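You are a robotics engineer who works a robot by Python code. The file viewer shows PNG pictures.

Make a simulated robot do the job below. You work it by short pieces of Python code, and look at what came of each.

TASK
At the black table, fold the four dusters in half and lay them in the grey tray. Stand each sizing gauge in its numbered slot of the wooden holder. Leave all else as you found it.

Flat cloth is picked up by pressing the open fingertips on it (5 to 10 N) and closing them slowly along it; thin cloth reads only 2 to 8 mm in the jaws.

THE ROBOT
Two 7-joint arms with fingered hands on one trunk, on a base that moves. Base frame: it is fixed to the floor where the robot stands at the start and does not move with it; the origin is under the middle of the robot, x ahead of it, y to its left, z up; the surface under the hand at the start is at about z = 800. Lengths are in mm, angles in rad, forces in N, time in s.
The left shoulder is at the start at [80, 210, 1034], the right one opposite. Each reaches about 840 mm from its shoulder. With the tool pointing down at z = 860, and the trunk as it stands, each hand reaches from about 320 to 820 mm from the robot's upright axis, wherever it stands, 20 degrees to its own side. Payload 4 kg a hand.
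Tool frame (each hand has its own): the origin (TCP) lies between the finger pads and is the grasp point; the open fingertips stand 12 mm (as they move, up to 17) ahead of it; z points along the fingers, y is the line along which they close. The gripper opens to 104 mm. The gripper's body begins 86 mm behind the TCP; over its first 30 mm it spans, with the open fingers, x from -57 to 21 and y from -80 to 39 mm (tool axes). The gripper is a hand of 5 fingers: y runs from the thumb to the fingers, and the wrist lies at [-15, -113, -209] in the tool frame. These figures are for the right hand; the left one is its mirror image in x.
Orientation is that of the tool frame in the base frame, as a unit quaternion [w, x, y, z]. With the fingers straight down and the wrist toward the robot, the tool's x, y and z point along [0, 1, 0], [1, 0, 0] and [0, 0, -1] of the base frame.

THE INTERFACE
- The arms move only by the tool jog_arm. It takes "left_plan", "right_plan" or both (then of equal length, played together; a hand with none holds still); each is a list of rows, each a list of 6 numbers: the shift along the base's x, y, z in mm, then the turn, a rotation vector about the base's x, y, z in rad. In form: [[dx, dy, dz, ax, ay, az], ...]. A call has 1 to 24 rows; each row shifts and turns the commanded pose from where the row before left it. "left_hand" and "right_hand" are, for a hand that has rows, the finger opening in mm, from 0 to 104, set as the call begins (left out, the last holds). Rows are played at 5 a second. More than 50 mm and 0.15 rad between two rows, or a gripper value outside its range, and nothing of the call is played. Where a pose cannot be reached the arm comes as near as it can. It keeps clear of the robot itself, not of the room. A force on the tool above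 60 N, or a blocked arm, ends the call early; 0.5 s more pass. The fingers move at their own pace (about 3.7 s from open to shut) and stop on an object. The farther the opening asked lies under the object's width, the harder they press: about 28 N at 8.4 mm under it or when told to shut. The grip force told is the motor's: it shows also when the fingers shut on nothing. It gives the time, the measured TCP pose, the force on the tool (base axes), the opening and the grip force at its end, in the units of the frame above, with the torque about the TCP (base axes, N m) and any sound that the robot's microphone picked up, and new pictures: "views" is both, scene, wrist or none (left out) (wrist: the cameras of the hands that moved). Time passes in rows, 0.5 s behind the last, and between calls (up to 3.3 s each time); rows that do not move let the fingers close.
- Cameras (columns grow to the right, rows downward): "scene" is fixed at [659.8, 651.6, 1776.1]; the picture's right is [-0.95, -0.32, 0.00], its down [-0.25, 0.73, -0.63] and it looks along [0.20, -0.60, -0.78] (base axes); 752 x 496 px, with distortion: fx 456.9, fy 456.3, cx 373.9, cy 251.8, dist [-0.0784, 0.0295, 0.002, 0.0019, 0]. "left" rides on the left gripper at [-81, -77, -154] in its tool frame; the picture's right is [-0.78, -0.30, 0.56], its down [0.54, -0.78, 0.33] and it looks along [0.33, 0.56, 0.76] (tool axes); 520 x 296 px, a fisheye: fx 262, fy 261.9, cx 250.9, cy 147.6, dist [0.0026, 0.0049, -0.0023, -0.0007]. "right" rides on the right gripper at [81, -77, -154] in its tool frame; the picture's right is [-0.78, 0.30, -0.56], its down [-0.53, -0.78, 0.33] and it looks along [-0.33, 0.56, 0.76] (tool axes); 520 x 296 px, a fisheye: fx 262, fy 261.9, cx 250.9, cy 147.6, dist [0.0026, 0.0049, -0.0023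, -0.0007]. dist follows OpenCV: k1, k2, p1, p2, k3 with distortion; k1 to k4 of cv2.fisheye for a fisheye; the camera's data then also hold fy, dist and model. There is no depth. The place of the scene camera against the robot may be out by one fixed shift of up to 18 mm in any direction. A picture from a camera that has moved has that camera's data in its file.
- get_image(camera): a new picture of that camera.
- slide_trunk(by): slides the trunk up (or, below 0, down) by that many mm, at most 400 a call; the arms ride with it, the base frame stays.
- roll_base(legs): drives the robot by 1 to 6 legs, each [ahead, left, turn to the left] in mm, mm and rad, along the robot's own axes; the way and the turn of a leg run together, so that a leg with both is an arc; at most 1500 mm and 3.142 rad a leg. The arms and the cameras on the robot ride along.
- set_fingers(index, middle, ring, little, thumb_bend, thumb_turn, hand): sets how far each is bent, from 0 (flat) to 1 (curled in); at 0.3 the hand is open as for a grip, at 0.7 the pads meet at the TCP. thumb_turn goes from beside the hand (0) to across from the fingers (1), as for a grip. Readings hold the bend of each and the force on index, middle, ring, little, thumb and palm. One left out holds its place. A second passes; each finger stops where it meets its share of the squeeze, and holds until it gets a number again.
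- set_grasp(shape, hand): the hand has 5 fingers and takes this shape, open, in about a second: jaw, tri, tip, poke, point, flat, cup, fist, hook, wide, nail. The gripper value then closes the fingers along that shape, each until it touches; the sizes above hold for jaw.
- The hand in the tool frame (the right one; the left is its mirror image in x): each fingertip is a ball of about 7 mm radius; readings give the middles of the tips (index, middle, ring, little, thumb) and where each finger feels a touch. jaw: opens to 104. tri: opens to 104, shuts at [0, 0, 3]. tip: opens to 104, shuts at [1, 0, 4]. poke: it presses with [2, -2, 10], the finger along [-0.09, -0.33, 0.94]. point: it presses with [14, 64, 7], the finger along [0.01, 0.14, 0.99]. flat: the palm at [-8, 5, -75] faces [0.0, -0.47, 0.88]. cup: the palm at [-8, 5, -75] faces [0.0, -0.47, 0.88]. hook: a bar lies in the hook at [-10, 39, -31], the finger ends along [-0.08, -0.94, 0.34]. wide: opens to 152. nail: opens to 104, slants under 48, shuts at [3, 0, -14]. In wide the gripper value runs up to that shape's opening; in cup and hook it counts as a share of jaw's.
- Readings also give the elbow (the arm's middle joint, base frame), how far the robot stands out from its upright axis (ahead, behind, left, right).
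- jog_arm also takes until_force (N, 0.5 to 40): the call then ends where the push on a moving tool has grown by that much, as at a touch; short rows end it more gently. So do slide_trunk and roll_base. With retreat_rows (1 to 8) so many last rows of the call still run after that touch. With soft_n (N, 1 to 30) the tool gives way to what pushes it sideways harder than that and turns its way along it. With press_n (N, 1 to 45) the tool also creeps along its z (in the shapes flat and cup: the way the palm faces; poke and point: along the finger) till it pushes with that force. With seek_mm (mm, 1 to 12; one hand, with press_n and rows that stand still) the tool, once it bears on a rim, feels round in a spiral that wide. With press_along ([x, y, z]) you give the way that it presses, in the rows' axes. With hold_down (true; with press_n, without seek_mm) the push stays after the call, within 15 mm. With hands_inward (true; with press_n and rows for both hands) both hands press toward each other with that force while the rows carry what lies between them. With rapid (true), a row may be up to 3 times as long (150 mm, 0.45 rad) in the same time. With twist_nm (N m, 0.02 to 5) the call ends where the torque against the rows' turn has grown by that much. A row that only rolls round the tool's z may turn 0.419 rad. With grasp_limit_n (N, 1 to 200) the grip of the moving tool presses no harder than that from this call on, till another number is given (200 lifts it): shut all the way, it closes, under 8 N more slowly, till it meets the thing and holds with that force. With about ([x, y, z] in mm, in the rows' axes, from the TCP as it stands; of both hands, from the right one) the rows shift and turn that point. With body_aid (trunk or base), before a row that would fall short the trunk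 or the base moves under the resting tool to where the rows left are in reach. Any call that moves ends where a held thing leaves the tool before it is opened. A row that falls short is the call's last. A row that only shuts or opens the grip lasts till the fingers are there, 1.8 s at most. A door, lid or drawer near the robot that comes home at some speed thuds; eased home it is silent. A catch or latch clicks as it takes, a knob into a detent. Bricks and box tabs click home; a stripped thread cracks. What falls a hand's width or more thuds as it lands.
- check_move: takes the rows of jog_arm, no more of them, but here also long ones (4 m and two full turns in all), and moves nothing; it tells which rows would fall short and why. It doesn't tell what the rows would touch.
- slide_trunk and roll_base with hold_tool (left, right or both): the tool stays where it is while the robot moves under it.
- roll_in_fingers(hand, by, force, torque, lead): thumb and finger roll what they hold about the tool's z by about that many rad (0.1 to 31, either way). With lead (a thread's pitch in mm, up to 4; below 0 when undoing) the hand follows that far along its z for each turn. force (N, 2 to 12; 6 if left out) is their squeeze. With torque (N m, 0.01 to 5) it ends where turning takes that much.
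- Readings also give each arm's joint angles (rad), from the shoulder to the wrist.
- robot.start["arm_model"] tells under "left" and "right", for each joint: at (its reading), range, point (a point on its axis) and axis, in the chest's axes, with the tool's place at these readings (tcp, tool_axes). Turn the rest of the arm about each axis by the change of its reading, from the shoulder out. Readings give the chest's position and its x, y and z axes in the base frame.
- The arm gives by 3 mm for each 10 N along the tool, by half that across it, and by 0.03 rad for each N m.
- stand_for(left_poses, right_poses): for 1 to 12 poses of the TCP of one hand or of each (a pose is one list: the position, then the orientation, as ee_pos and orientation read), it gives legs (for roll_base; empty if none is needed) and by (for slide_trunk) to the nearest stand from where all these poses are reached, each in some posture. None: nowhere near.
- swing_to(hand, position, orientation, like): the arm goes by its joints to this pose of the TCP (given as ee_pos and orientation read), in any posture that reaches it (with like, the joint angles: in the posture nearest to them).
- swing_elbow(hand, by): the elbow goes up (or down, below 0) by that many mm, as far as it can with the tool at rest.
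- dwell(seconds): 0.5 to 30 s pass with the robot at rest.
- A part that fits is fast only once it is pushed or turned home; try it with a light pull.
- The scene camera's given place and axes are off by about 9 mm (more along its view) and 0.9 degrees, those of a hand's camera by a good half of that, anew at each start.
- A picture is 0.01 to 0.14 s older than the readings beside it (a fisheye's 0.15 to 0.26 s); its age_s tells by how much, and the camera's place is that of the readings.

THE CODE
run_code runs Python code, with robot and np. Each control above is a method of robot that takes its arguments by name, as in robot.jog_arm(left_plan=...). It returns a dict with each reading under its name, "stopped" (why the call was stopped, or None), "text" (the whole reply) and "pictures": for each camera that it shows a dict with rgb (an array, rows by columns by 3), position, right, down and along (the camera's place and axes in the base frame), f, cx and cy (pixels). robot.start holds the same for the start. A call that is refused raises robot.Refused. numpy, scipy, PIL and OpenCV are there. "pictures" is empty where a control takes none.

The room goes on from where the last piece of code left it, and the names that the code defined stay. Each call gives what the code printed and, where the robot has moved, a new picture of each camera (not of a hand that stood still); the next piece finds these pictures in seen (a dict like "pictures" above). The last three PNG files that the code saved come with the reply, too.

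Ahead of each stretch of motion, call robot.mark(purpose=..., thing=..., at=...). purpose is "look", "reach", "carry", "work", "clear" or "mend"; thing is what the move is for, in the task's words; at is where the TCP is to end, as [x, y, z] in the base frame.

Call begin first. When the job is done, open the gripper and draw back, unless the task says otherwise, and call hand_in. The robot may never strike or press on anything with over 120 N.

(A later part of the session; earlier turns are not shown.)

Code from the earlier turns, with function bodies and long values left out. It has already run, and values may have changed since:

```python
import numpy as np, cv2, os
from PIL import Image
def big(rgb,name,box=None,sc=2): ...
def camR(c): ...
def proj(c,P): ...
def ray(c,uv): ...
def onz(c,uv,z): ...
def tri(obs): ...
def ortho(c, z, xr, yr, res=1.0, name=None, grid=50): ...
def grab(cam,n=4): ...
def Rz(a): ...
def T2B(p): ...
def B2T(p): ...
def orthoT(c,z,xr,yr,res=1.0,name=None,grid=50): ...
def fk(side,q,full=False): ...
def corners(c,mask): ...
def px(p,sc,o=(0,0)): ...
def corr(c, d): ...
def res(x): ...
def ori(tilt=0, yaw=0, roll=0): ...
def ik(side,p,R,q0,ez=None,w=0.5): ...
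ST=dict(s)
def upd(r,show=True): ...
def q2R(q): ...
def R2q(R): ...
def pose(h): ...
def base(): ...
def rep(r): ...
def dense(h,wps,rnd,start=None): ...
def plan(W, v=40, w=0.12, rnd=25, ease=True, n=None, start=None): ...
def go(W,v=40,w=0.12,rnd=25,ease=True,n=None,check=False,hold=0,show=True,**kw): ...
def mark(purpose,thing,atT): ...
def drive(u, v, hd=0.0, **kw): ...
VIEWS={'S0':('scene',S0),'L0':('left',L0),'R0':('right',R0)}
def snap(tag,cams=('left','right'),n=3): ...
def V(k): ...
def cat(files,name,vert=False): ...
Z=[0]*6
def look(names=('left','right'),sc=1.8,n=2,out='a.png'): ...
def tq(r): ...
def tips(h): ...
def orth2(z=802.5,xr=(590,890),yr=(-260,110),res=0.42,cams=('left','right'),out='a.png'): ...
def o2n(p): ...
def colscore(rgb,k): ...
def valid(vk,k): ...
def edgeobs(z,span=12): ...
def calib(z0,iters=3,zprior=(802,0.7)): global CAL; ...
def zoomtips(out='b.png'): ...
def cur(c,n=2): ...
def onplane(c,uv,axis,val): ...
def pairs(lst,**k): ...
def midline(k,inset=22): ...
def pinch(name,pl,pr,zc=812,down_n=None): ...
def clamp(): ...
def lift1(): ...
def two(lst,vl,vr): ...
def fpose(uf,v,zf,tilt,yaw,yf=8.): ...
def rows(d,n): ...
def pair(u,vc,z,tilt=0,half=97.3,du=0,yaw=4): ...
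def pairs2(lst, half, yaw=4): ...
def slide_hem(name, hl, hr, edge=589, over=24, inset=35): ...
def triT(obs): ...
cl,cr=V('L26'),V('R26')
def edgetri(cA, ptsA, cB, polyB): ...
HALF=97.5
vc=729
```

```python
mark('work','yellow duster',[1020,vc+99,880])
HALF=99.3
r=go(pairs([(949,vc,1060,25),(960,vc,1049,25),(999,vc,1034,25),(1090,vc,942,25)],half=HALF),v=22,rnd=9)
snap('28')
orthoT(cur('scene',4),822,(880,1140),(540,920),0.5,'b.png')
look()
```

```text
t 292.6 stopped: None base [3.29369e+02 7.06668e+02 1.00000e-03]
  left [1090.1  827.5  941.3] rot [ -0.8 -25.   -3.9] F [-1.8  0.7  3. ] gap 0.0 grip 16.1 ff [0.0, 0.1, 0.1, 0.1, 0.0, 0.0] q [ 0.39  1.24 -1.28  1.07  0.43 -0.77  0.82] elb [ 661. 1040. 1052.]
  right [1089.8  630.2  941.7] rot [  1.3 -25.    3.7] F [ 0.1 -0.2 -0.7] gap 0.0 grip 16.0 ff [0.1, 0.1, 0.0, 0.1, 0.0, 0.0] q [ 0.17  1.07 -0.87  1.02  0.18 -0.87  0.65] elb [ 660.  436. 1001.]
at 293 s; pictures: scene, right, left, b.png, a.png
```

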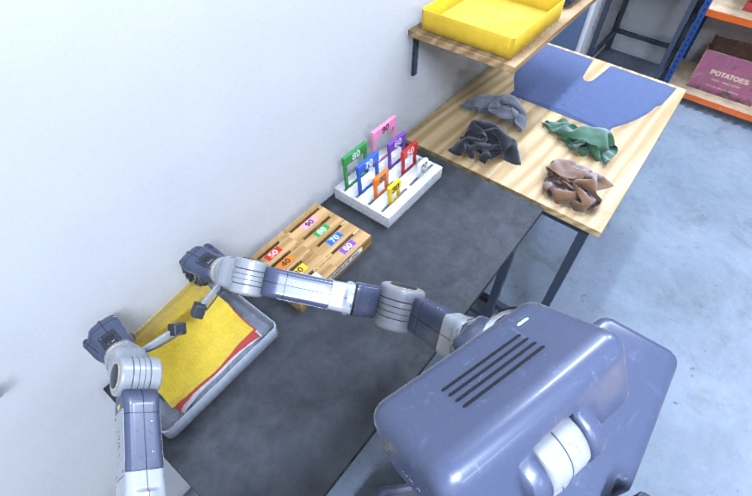

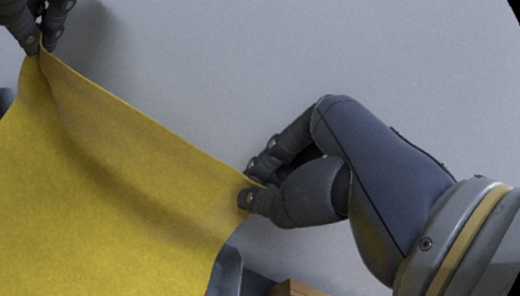

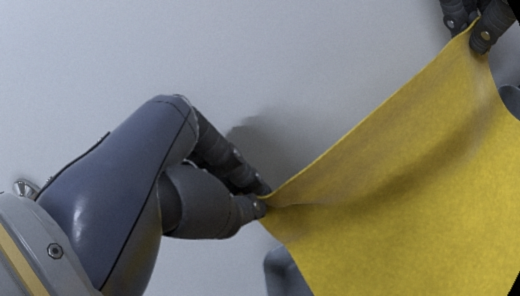

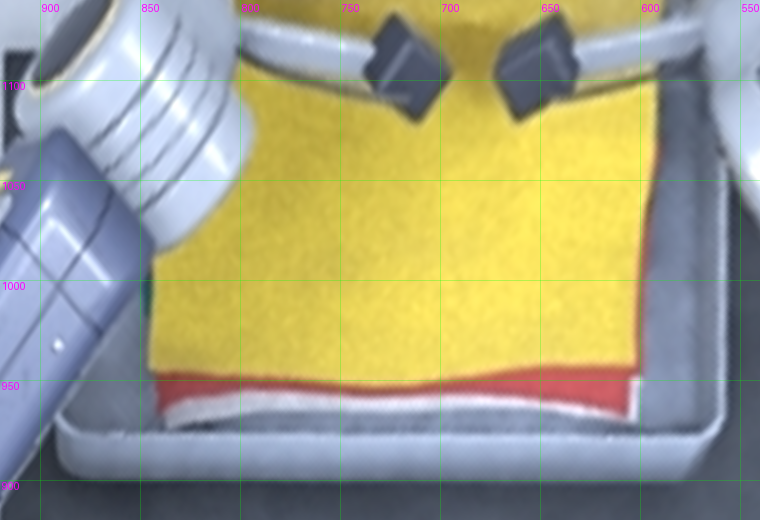

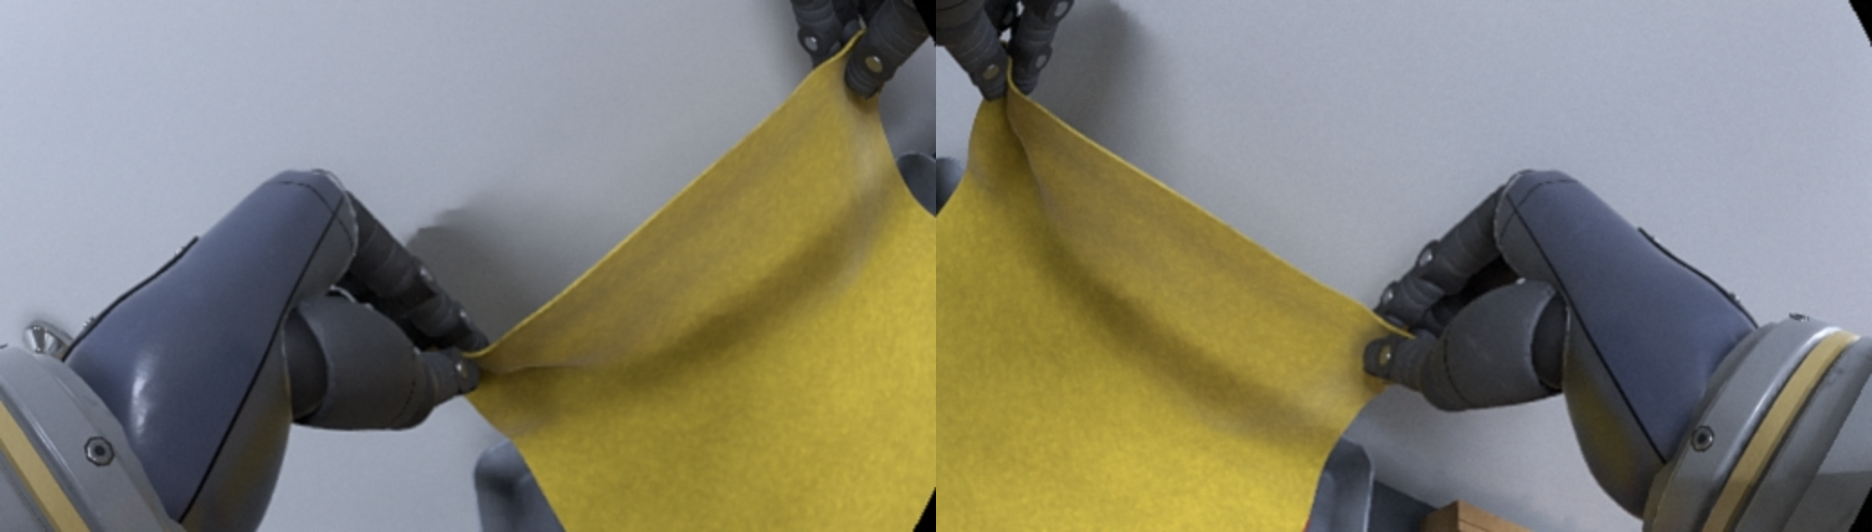

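```python
r=go(pairs([(1058,vc,918,18),(1018,vc,881,8)],half=HALF),v=20,rnd=12)
snap('29')
orth2(821,(890,1130),(560,900),0.45)
look(out='b.png')
```

```text
t 294.6 stopped: None base [3.29403e+02 7.06574e+02 1.00000e-03]
  left [1017.2  828.1  881.2] rot [-0.4 -7.8 -4. ] F [ 1.1 -1.6  2.6] gap 0.0 grip 16.4 ff [0.0, 0.0, 0.1, 0.0, 0.1, 0.0] q [ 0.45  1.21 -1.32  1.18  0.65 -1.01  0.72] elb [ 651. 1052. 1043.]
  right [1017.2  629.8  880.2] rot [ 0.2 -7.9  3.9] F [-0.4  0.8 -0.3] gap 0.0 grip 16.4 ff [0.0, 0.0, 0.1, 0.0, 0.0, 0.1] q [ 0.21  1.01 -0.9   1.13  0.34 -1.15  0.58] elb [648. 428. 985.]
at 295 s; pictures: scene, right, left, a.png, b.png
```

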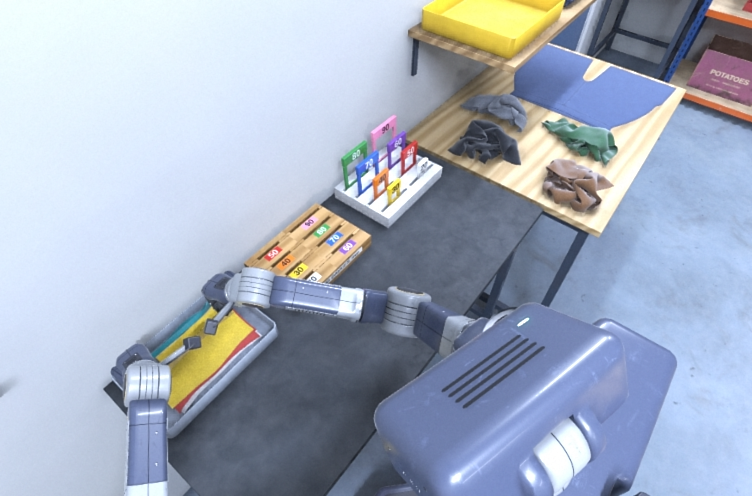

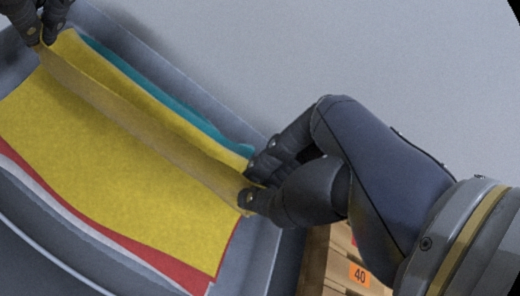

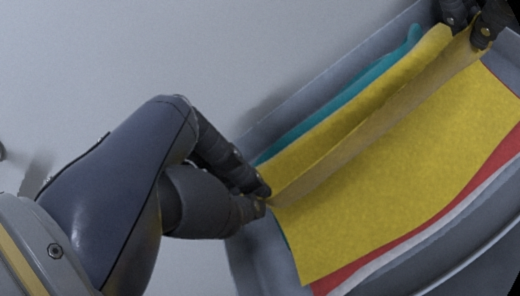

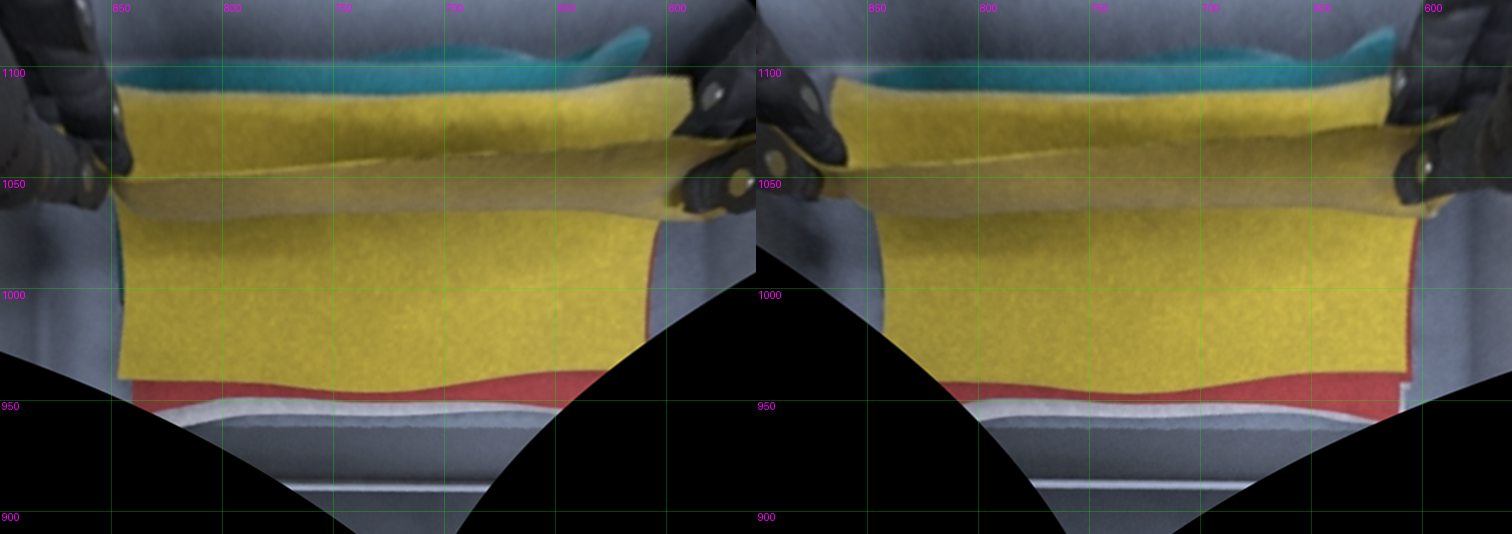

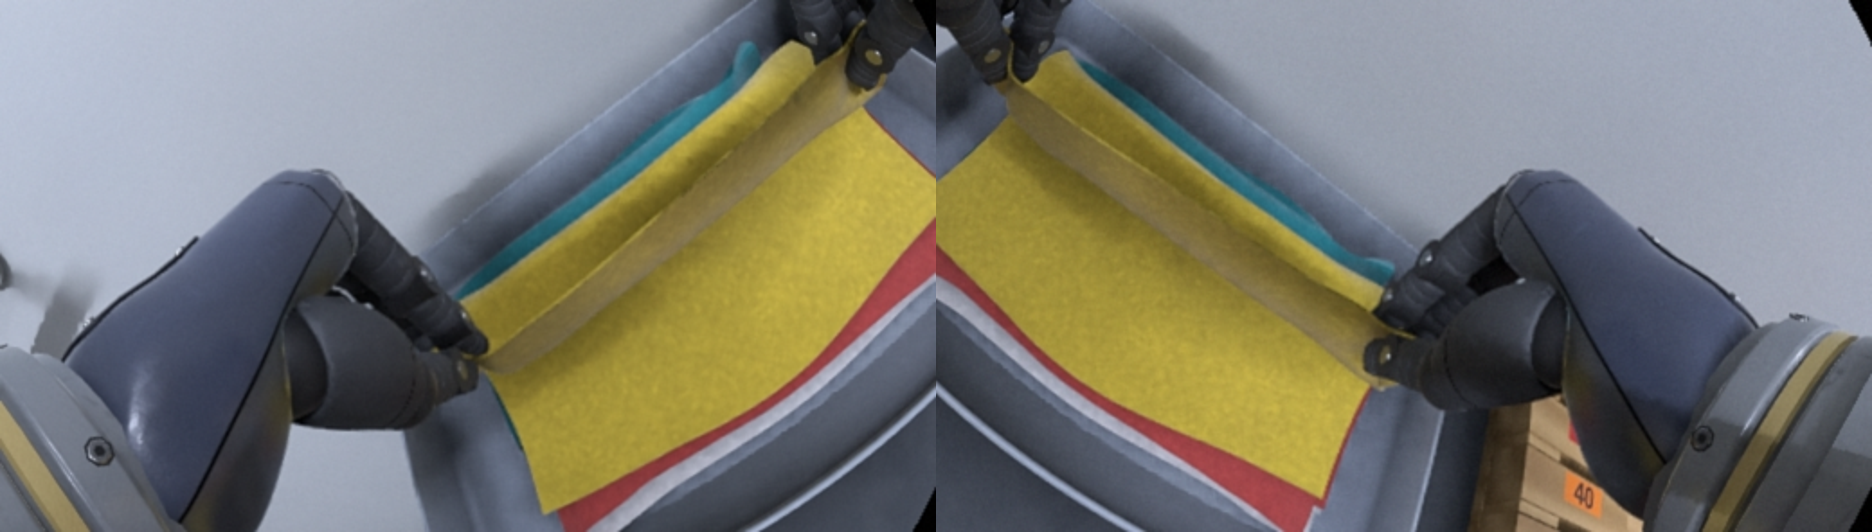

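```python
mark('work','yellow duster',[989,726+HALF,840])
r=go(pairs2([(1003,727,862,4,-3),(995,726,840,2,-6)],HALF),v=12,rnd=8)
look(out='b.png')
mark('clear','yellow duster',[989,726+HALF,905])
r=upd(robot.jog_arm(left_plan=[Z]*4+rows([0,0,10],2)+rows([0,0,58],3),right_plan=[Z]*4+rows([0,0,10],2)+rows([0,0,58],3),left_hand=22,right_hand=22))
snap('30')
orth2(823,(890,1130),(560,900),0.45)
```

```text
t 296.3 stopped: None base [3.29403e+02 7.06574e+02 1.00000e-03]
  left [989.1 824.6 839.9] rot [-0.  -2.2 -4. ] F [-1.4 -2.   3.1] gap 0.0 grip 15.6 ff [0.1, 0.0, 0.0, 0.1, 0.1, 0.1] q [ 0.45  1.15 -1.36  1.19  0.67 -1.05  0.73] elb [ 644. 1051. 1030.]
  right [1000.8  626.5  840.3] rot [-0.1 -1.9  4.3] F [0.1 2.6 0.9] gap 0.0 grip 16.0 ff [0.0, 0.0, 0.1, 0.1, 0.0, 0.0] q [ 0.2   0.97 -0.9   1.08  0.38 -1.16  0.55] elb [641. 431. 977.]
t 299.2 stopped: None base [3.29403e+02 7.06574e+02 1.00000e-03]
  left [989.3 826.2 908.4] rot [ 0.1 -2.3 -3.9] F [-1.8  1.7 -2.1] gap 22.8 grip 0.0 ff [0.0, 0.0, 0.1, 0.1, 0.0, 0.0] q [ 0.46  1.27 -1.3   1.25  0.76 -1.18  0.7 ] elb [ 655. 1057. 1062.]
  right [1001.4  625.9  908.9] rot [-0.1 -2.   4.2] F [ 0.6 -0.4  2.2] gap 22.8 grip 0.2 ff [0.0, 0.1, 0.0, 0.0, 0.0, 0.0] q [ 0.2   1.09 -0.87  1.14  0.44 -1.31  0.53] elb [ 659.  428. 1005.]
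at 299 s; pictures: scene, right, left, b.png, a.png
```

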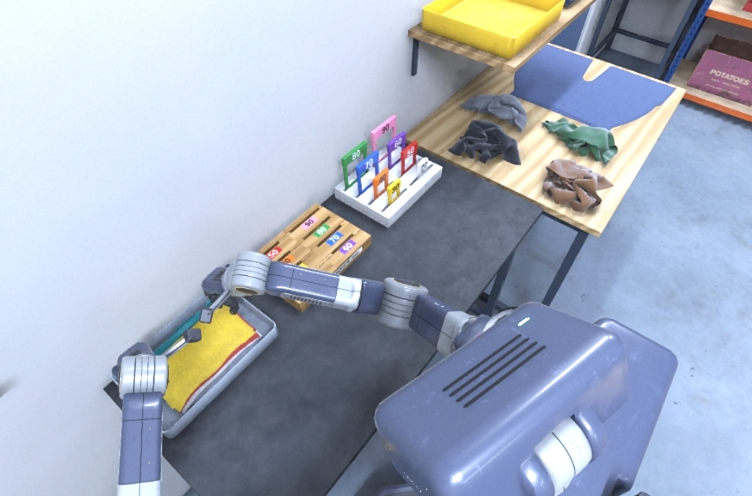

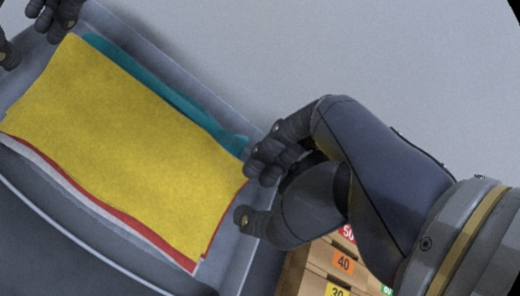

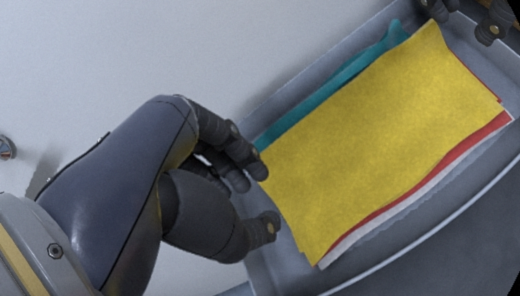

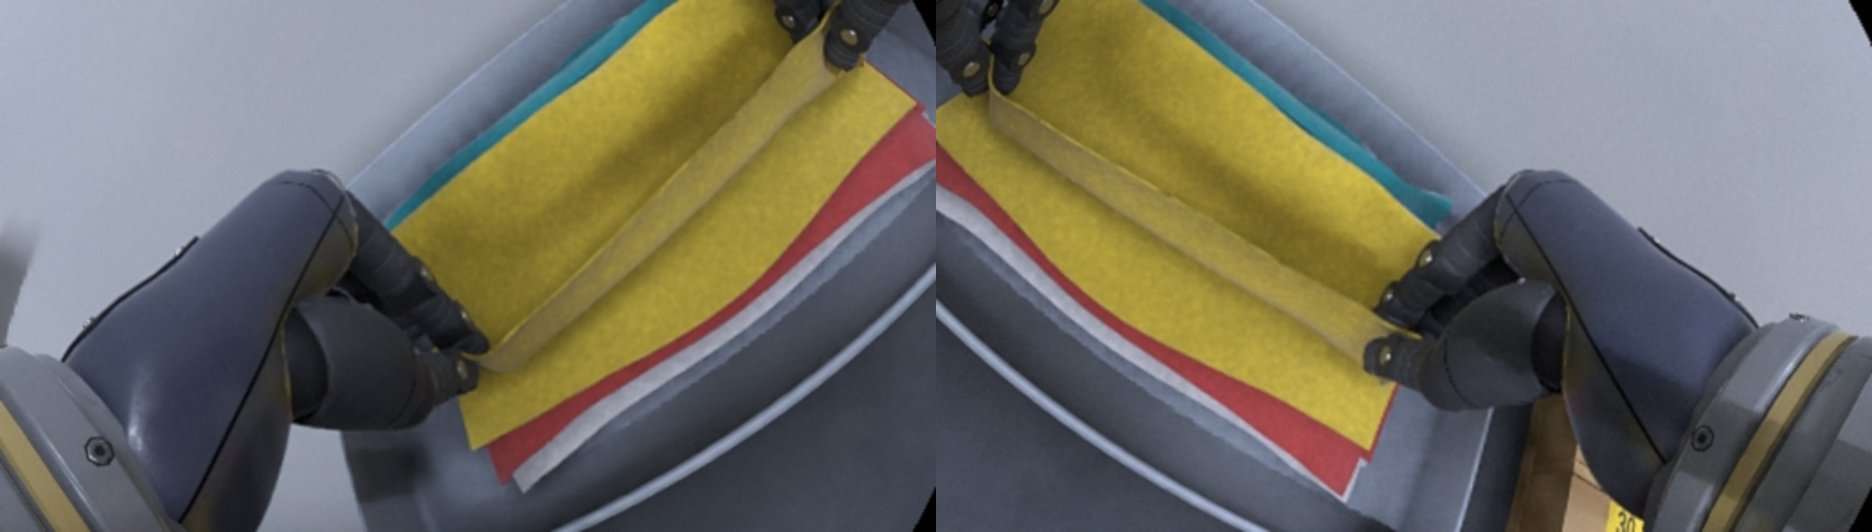

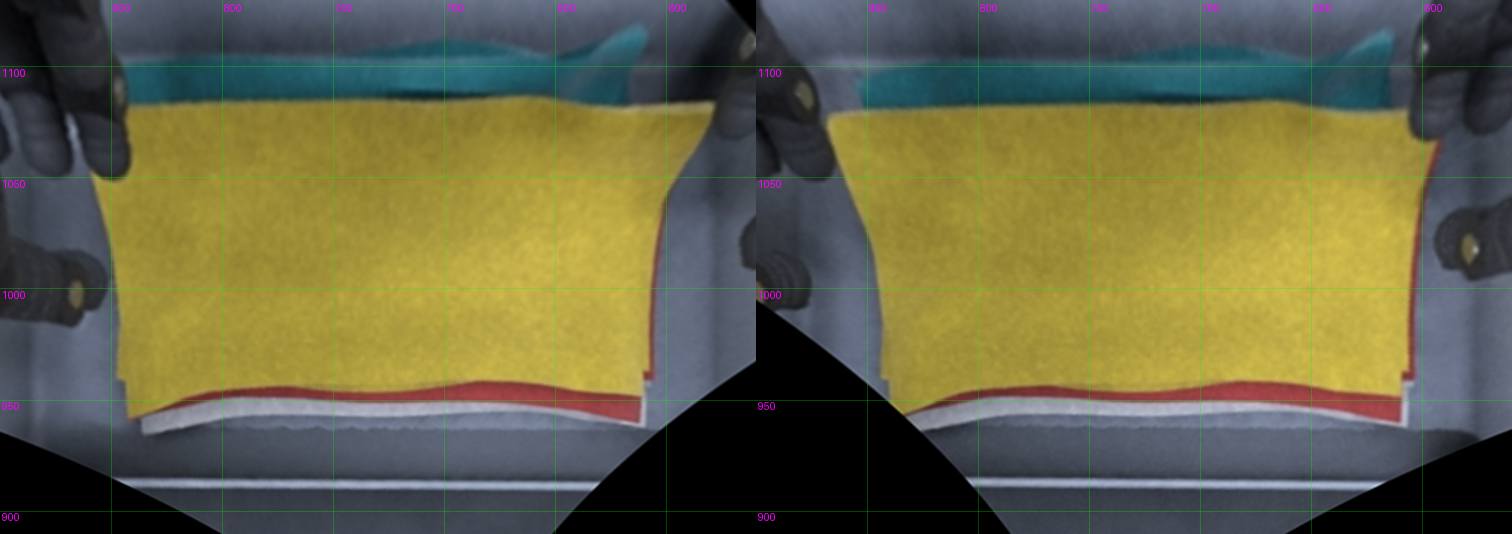

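```python
sc=grab('scene',6)
big(sc['rgb'],'_1.png',(325,105,455,235),7); big(VIEWS['S0'][1]['rgb'],'_2.png',(238,195,378,318),7); cat(['_1.png','_2.png'],'a.png')
for nm,P in(('rack',[1000,0,880]),('holder',[1020,340,838])):
    L=[]
    for k in VIEWS:
        c=V(k); uv=proj(c,T2B(P))[0]; h,w=c['rgb'].shape[:2]
        if 0<uv[0]<w and 0<uv[1]<h: L.append((round(np.linalg.norm(c['position']-T2B(P))),k,np.round(uv).tolist(),np.round(B2T(c['position'])).tolist()))
    print(nm); [print(' ',l) for l in sorted(L)]
print(robot.dwell.__doc__ if 0 else '', ST.keys())
print(ST.get('text'))
```

```text
rack
  (361, 'L3', [157.0, 1.0], [650.0, -40.0, 959.0])
  (364, 'L2', [166.0, 9.0], [653.0, -40.0, 986.0])
  (364, 'L4', [163.0, 7.0], [650.0, -40.0, 973.0])
  (419, 'L1', [233.0, 48.0], [651.0, -25.0, 1110.0])
  (438, 'R10', [329.0, 125.0], [677.0, 184.0, 1111.0])
  (438, 'R9', [362.0, 84.0], [629.0, 172.0, 1036.0])
  (440, 'L7', [220.0, 46.0], [624.0, -40.0, 1104.0])
  (571, 'R11', [314.0, 86.0], [515.0, 163.0, 1135.0])
  (607, 'R12', [249.0, 168.0], [509.0, 194.0, 1180.0])
  (620, 'L12', [408.0, 52.0], [521.0, 256.0, 1181.0])
  (663, 'R0', [253.0, 35.0], [459.0, -131.0, 1239.0])
  (671, 'R13', [433.0, 150.0], [553.0, 479.0, 1026.0])
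  (720, 'R8', [427.0, 254.0], [723.0, 624.0, 1110.0])
  (733, 'R15', [355.0, 195.0], [448.0, 475.0, 966.0])
  (757, 'R16', [322.0, 226.0], [510.0, 477.0, 1206.0])
  (769, 'R14', [350.0, 182.0], [396.0, 475.0, 841.0])
  (790, 'L16', [483.0, 6.0], [522.0, 538.0, 1205.0])
  (841, 'R22', [456.0, 244.0], [671.0, 755.0, 1052.0])
  (885, 'R23', [470.0, 200.0], [561.0, 759.0, 1001.0])
  (907, 'R24', [479.0, 184.0], [511.0, 759.0, 968.0])
  (963, 'R25', [398.0, 222.0], [402.0, 754.0, 843.0])
  (1373, 'S0', [390.0, 169.0], [401.0, 848.0, 1778.0])
holder
  (423, 'R20', [389.0, 292.0], [905.0, 705.0, 1017.0])
  (425, 'R29', [385.0, 296.0], [908.0, 706.0, 1023.0])
  (434, 'L10', [222.0, 94.0], [689.0, 248.0, 1105.0])
  (437, 'L9', [179.0, 62.0], [641.0, 237.0, 1031.0])
  (441, 'R21', [374.0, 272.0], [887.0, 702.0, 1053.0])
  (441, 'R30', [368.0, 284.0], [907.0, 703.0, 1061.0])
  (493, 'R8', [342.0, 178.0], [723.0, 624.0, 1110.0])
  (522, 'R13', [333.0, 45.0], [553.0, 479.0, 1026.0])
  (544, 'L3', [67.0, 163.0], [650.0, -40.0, 959.0])
  (545, 'L5', [65.0, 160.0], [654.0, -45.0, 961.0])
  (547, 'L4', [72.0, 166.0], [650.0, -40.0, 973.0])
  (548, 'L2', [73.0, 166.0], [653.0, -40.0, 986.0])
  (582, 'L11', [210.0, 78.0], [528.0, 229.0, 1129.0])
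  (582, 'R17', [275.0, 273.0], [726.0, 682.0, 1206.0])
  (583, 'R22', [395.0, 182.0], [671.0, 755.0, 1052.0])
  (586, 'L1', [129.0, 175.0], [651.0, -25.0, 1110.0])
  (601, 'R15', [246.0, 132.0], [448.0, 475.0, 966.0])
  (606, 'R26', [280.0, 283.0], [726.0, 706.0, 1221.0])
  (608, 'L15', [373.0, 45.0], [461.0, 539.0, 969.0])
  (610, 'L7', [124.0, 169.0], [624.0, -40.0, 1104.0])
  (611, 'L12', [296.0, 148.0], [521.0, 256.0, 1181.0])
  (611, 'L6', [82.0, 135.0], [568.0, -39.0, 998.0])
  (614, 'L17', [518.0, 71.0], [739.0, 743.0, 1206.0])
  (632, 'R12', [124.0, 91.0], [509.0, 194.0, 1180.0])
  (639, 'R14', [245.0, 124.0], [396.0, 475.0, 841.0])
  (642, 'L0', [265.0, 12.0], [505.0, 163.0, 1178.0])
  (642, 'R23', [416.0, 129.0], [561.0, 759.0, 1001.0])
  (644, 'R16', [215.0, 166.0], [510.0, 477.0, 1206.0])
  (645, 'L14', [367.0, 44.0], [407.0, 540.0, 846.0])
  (650, 'L16', [397.0, 86.0], [522.0, 538.0, 1205.0])
  (672, 'R24', [426.0, 111.0], [511.0, 759.0, 968.0])
  (744, 'R25', [326.0, 183.0], [402.0, 754.0, 843.0])
  (1235, 'S0', [308.0, 245.0], [401.0, 848.0, 1778.0])
 dict_keys(['stopped', 'text', 'clock', 'left_ee_pos', 'left_orientation', 'left_ft_force', 'left_wrist_torque', 'left_finger_gap', 'left_grip_force', 'left_shape', 'left_bend', 'left_finger forces', 'left_fingertips', 'left_joint angles', 'left_elbow', 'right_ee_pos', 'right_orientation', 'right_ft_force', 'right_wrist_torque', 'right_finger_gap', 'right_grip_force', 'right_shape', 'right_bend', 'right_finger forces', 'right_fingertips', 'right_joint angles', 'right_elbow', 'trunk travel left (down, up)', 'robot x, y, heading', 'stands out', 'chest position', 'chest axes', 'pictures', 'arm_model', "left joints allow a turn about the tool's z of", "right joints allow a turn about the tool's z of", 'left_mean force',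 'right_mean force', 'stopped in row 1 (left hand)', 'stopped in row 3 (left hand)', 'left_touch', 'right_touch', 'stopped in row 5 (right hand)'])
clock: 299.2
left_ee_pos: [1212.2, 438.0, 908.4]
left_orientation: [0.016, 0.838, 0.545, 0.012]
left_ft_force: [-1.1, 2.2, -2.1]
left_wrist_torque: [-0.46, -0.27, -0.14]
left_finger_gap: 22.8
left_grip_force: 0.0
left_shape: jaw
left_bend: [0.61, 0.62, 0.62, 0.62, 0.61, 1.0]
left_finger forces: [0.0, 0.0, 0.1, 0.1, 0.0, 0.0]
left_fingertips: [[-6.6, 18.2, 4.1], [10.8, 18.4, 4.7], [28.3, 17.0, 0.4], [42.7, 20.4, -11.7], [-0.3, -18.7, 3.1]]
left_joint angles: [0.457, 1.269, -1.295, 1.25, 0.761, -1.182, 0.703]
left_elbow: [977.0, 769.0, 1062.0]
right_ee_pos: [1155.1, 245.6, 908.9]
right_orientation: [0.015, 0.797, 0.603, 0.009]
right_ft_force: [0.4, -0.6, 2.2]
right_wrist_torque: [0.08, 0.25, 0.01]
right_finger_gap: 22.8
right_grip_force: 0.2
right_shape: jaw
right_bend: [0.62, 0.61, 0.62, 0.62, 0.61, 1.0]
right_finger forces: [0.0, 0.1, 0.0, 0.0, 0.0, 0.0]
right_fingertips: [[6.0, 18.1, 3.7], [-11.9, 18.5, 4.2], [-28.1, 17.8, 0.4], [-42.4, 20.4, -12.0], [-0.4, -19.4, 2.6]]
right_joint angles: [0.197, 1.087, -0.866, 1.138, 0.443, -1.311, 0.534]
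right_elbow: [766.0, 177.0, 1005.0]
left joints allow a turn about the tool's z of: [1.571, -1.571]
right joints allow a turn about the tool's z of: [1.396, -1.396]
trunk travel left (down, up): [-531.0, 309.0]
robot x, y, heading: [551.2, 551.3, -0.348]
stands out: [730.0, 270.0, 430.0, 350.0]
chest position: [553.1, 548.3, 1156.0]
chest axes: [[0.9397, -0.3419, -0.0034], [0.3419, 0.9397, -0.0002], [0.0033, -0.001, 1.0]]
at 299 s; pictures: a.png
```

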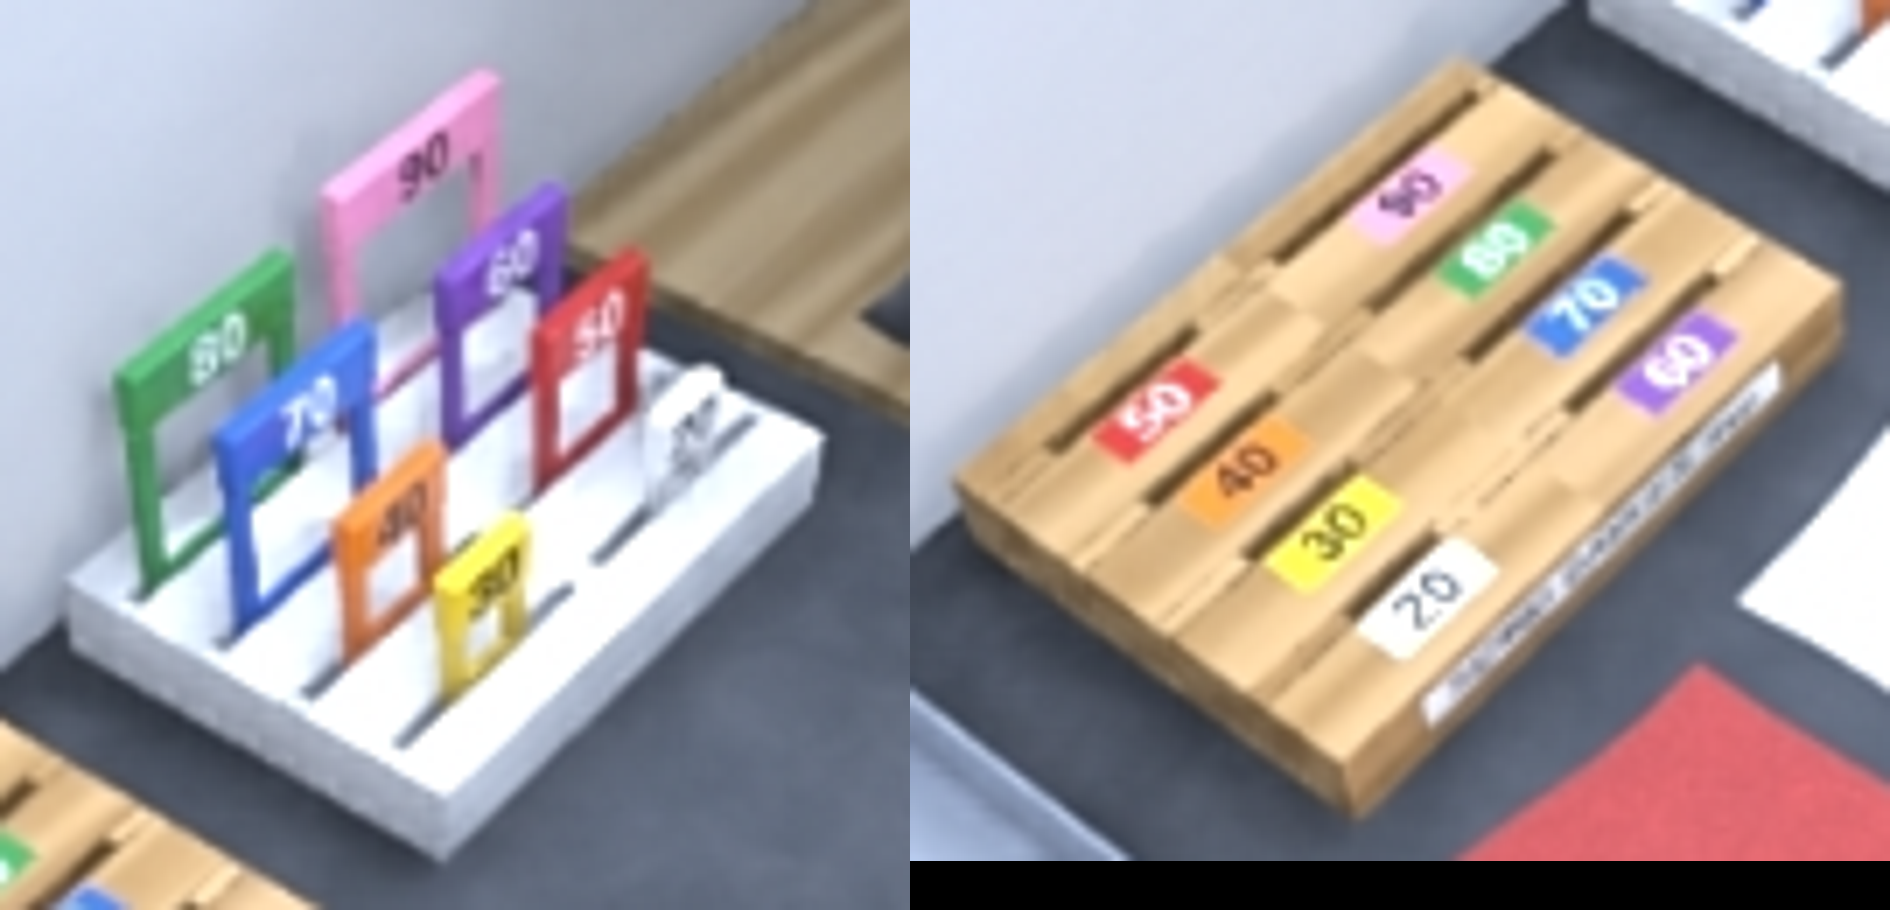

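```python
import cv2
from PIL import ImageDraw
def virt(c,PT,span=320,size=620,up=(0,0,1)):
    # virtual pinhole at the same place, looking at PT (table frame), upright
    o=c['position']; d=T2B(PT)-o; D=np.linalg.norm(d); a=d/D; rt=np.cross(a,T2B(up)); rt/=np.linalg.norm(rt); dn=np.cross(a,rt); f=size*D/span
    g=np.stack(np.meshgrid(np.arange(size),np.arange(size)),-1).reshape(-1,2).astype(float)
    P=o+a*100+((g[:,0:1]-size/2)*rt+(g[:,1:2]-size/2)*dn)/f*100
    uv=proj(c,P).astype(np.float32).reshape(size,size,2)
    im=cv2.remap(np.ascontiguousarray(c['rgb']),uv[...,0],uv[...,1],cv2.INTER_CUBIC)
    v=dict(rgb=im,position=o,right=rt,down=dn,along=a,f=f,fy=f,cx=size/2,cy=size/2,dist=[0]*5,model='pin')
    return v
def sheet(vs,out,cols=3,labels=None):
    h,w=vs[0].shape[:2]; n=len(vs); R=(n+cols-1)//cols
    im=Image.new('RGB',(w*cols,h*R)); d=ImageDraw.Draw(im)
    for i,v in enumerate(vs):
        im.paste(Image.fromarray(v),(w*(i%cols),h*(i//cols)))
        if labels: d.text((w*(i%cols)+4,h*(i//cols)+4),labels[i],fill=(255,0,255))
    im.save(out)
ks=['L1','L7','R10','R9','R12','R11']
sheet([virt(V(k),[1000,0,870],380)['rgb'] for k in ks],'a.png',3,ks)
ks=['L10','R8','L12','L1','L7','R12']
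sheet([virt(V(k),[1010,340,838],360)['rgb'] for k in ks],'b.png',3,ks)
```

```text
at 299 s; pictures: a.png, b.png
```

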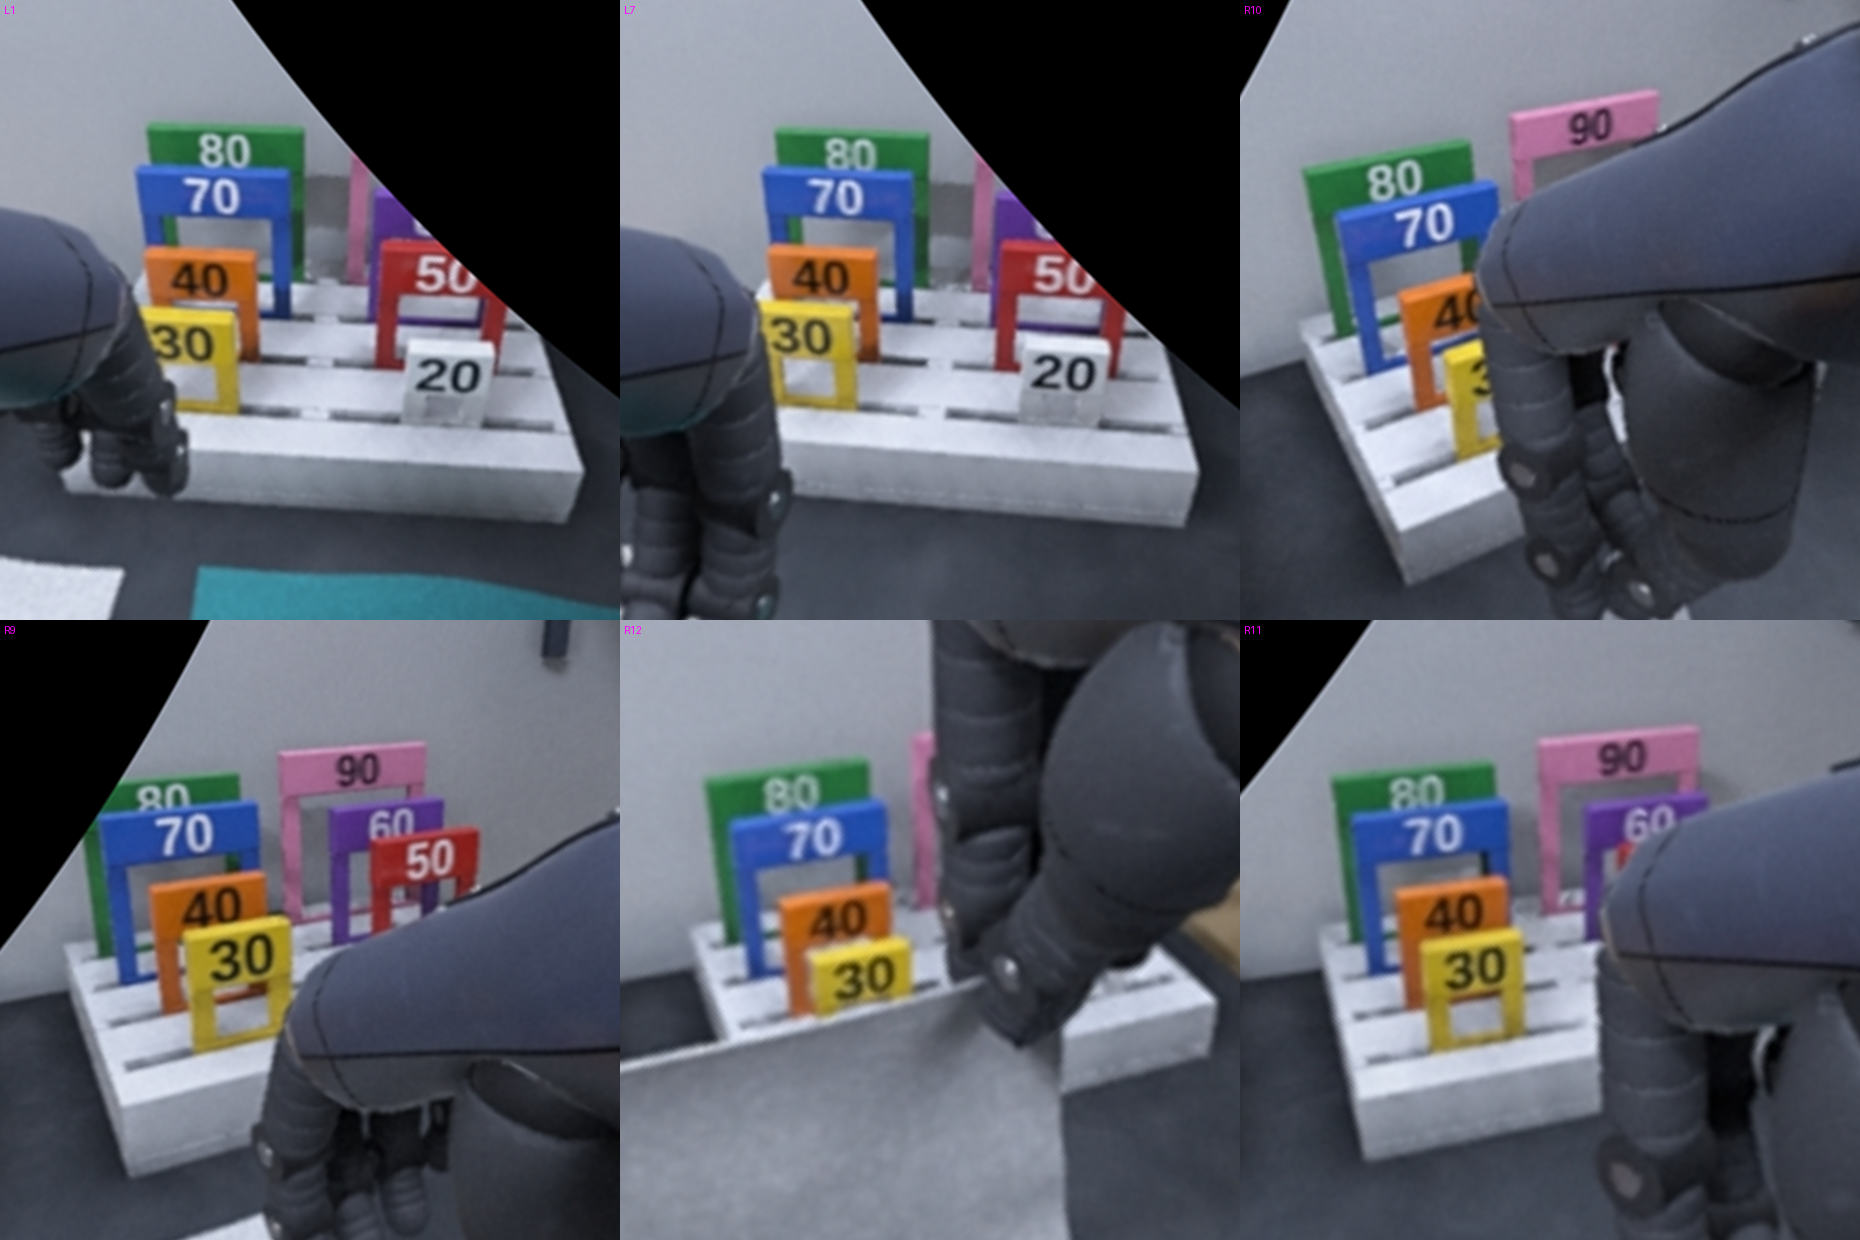

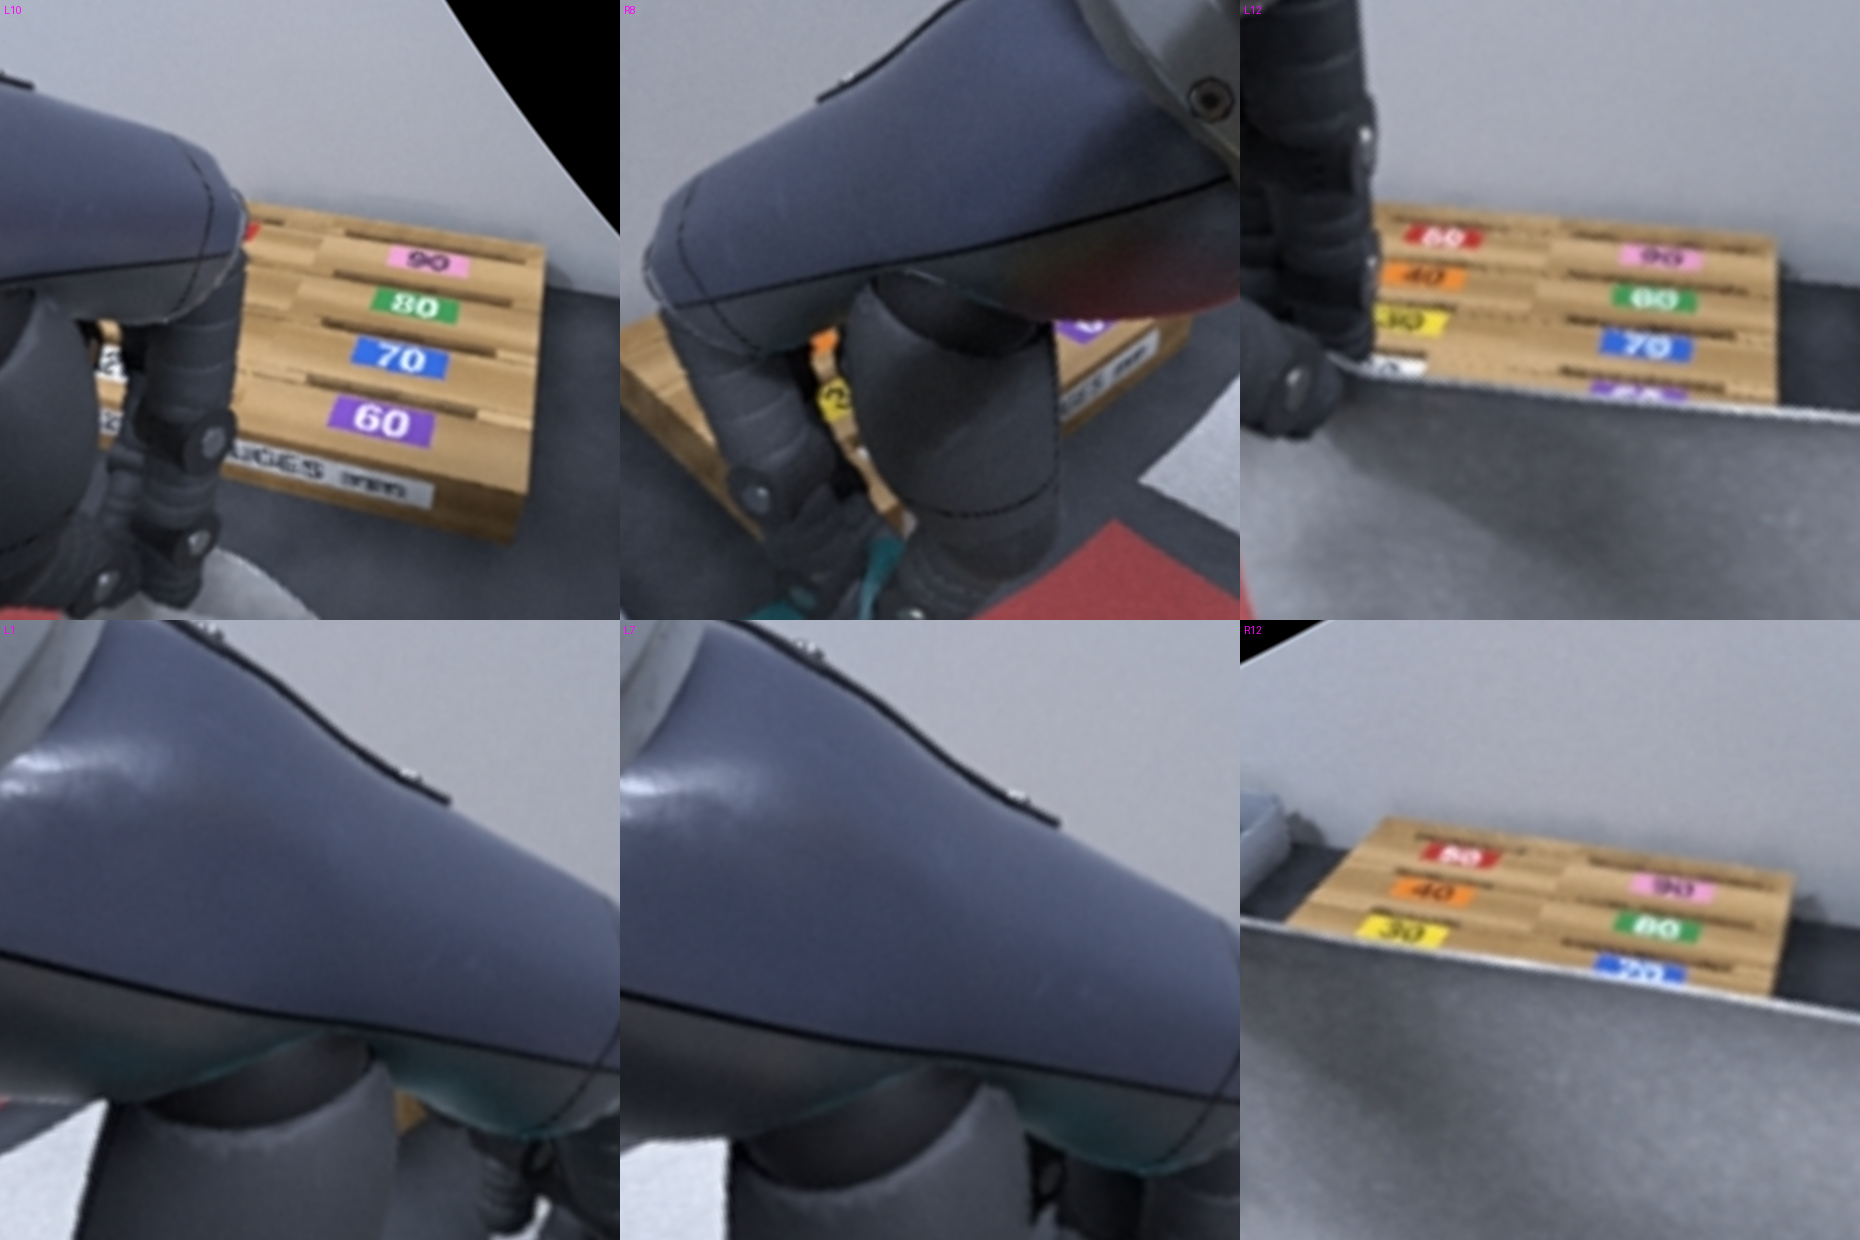

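```python
def toolrect(c,pT,RT,x=6,yr=(-70,80),zr=(-110,25),res=0.2):
    ys=np.arange(yr[0],yr[1],res); zs=np.arange(zr[0],zr[1],res); Y,Zg=np.meshgrid(ys,zs)
    P=np.c_[np.full(Y.size,x),Y.ravel(),Zg.ravel()]@RT.T+pT
    uv=proj(c,T2B(P)).astype(np.float32).reshape(*Y.shape,2)
    im=cv2.remap(np.ascontiguousarray(c['rgb']),uv[...,0],uv[...,1],cv2.INTER_CUBIC)
    im=(255*(im/255.)**0.6).astype(np.uint8)
    I=Image.fromarray(im); d=ImageDraw.Draw(I)
    for y in range(-60,80,10): d.line([((y-yr[0])/res,0),((y-yr[0])/res,I.height)],fill=(0,160,0) if y else (255,0,0)); d.text(((y-yr[0])/res+2,2),str(y),fill=(255,0,255))
    for z in range(-100,25,10): d.line([(0,(z-zr[0])/res),(I.width,(z-zr[0])/res)],fill=(0,160,0) if z else (255,0,0)); d.text((2,(z-zr[0])/res+2),str(z),fill=(255,0,255))
    return np.array(I)
p,Rm=pose('right')
sheet([toolrect(V('R30'),p,Rm,14),toolrect(V('L30'),p,Rm,14)],'a.png',2)
ks=['L22','L23','L25','L29','L19','L28']
sheet([V(k)['rgb'] for k in ks],'b.png',3,ks)
```

```text
at 299 s; pictures: a.png, b.png
```

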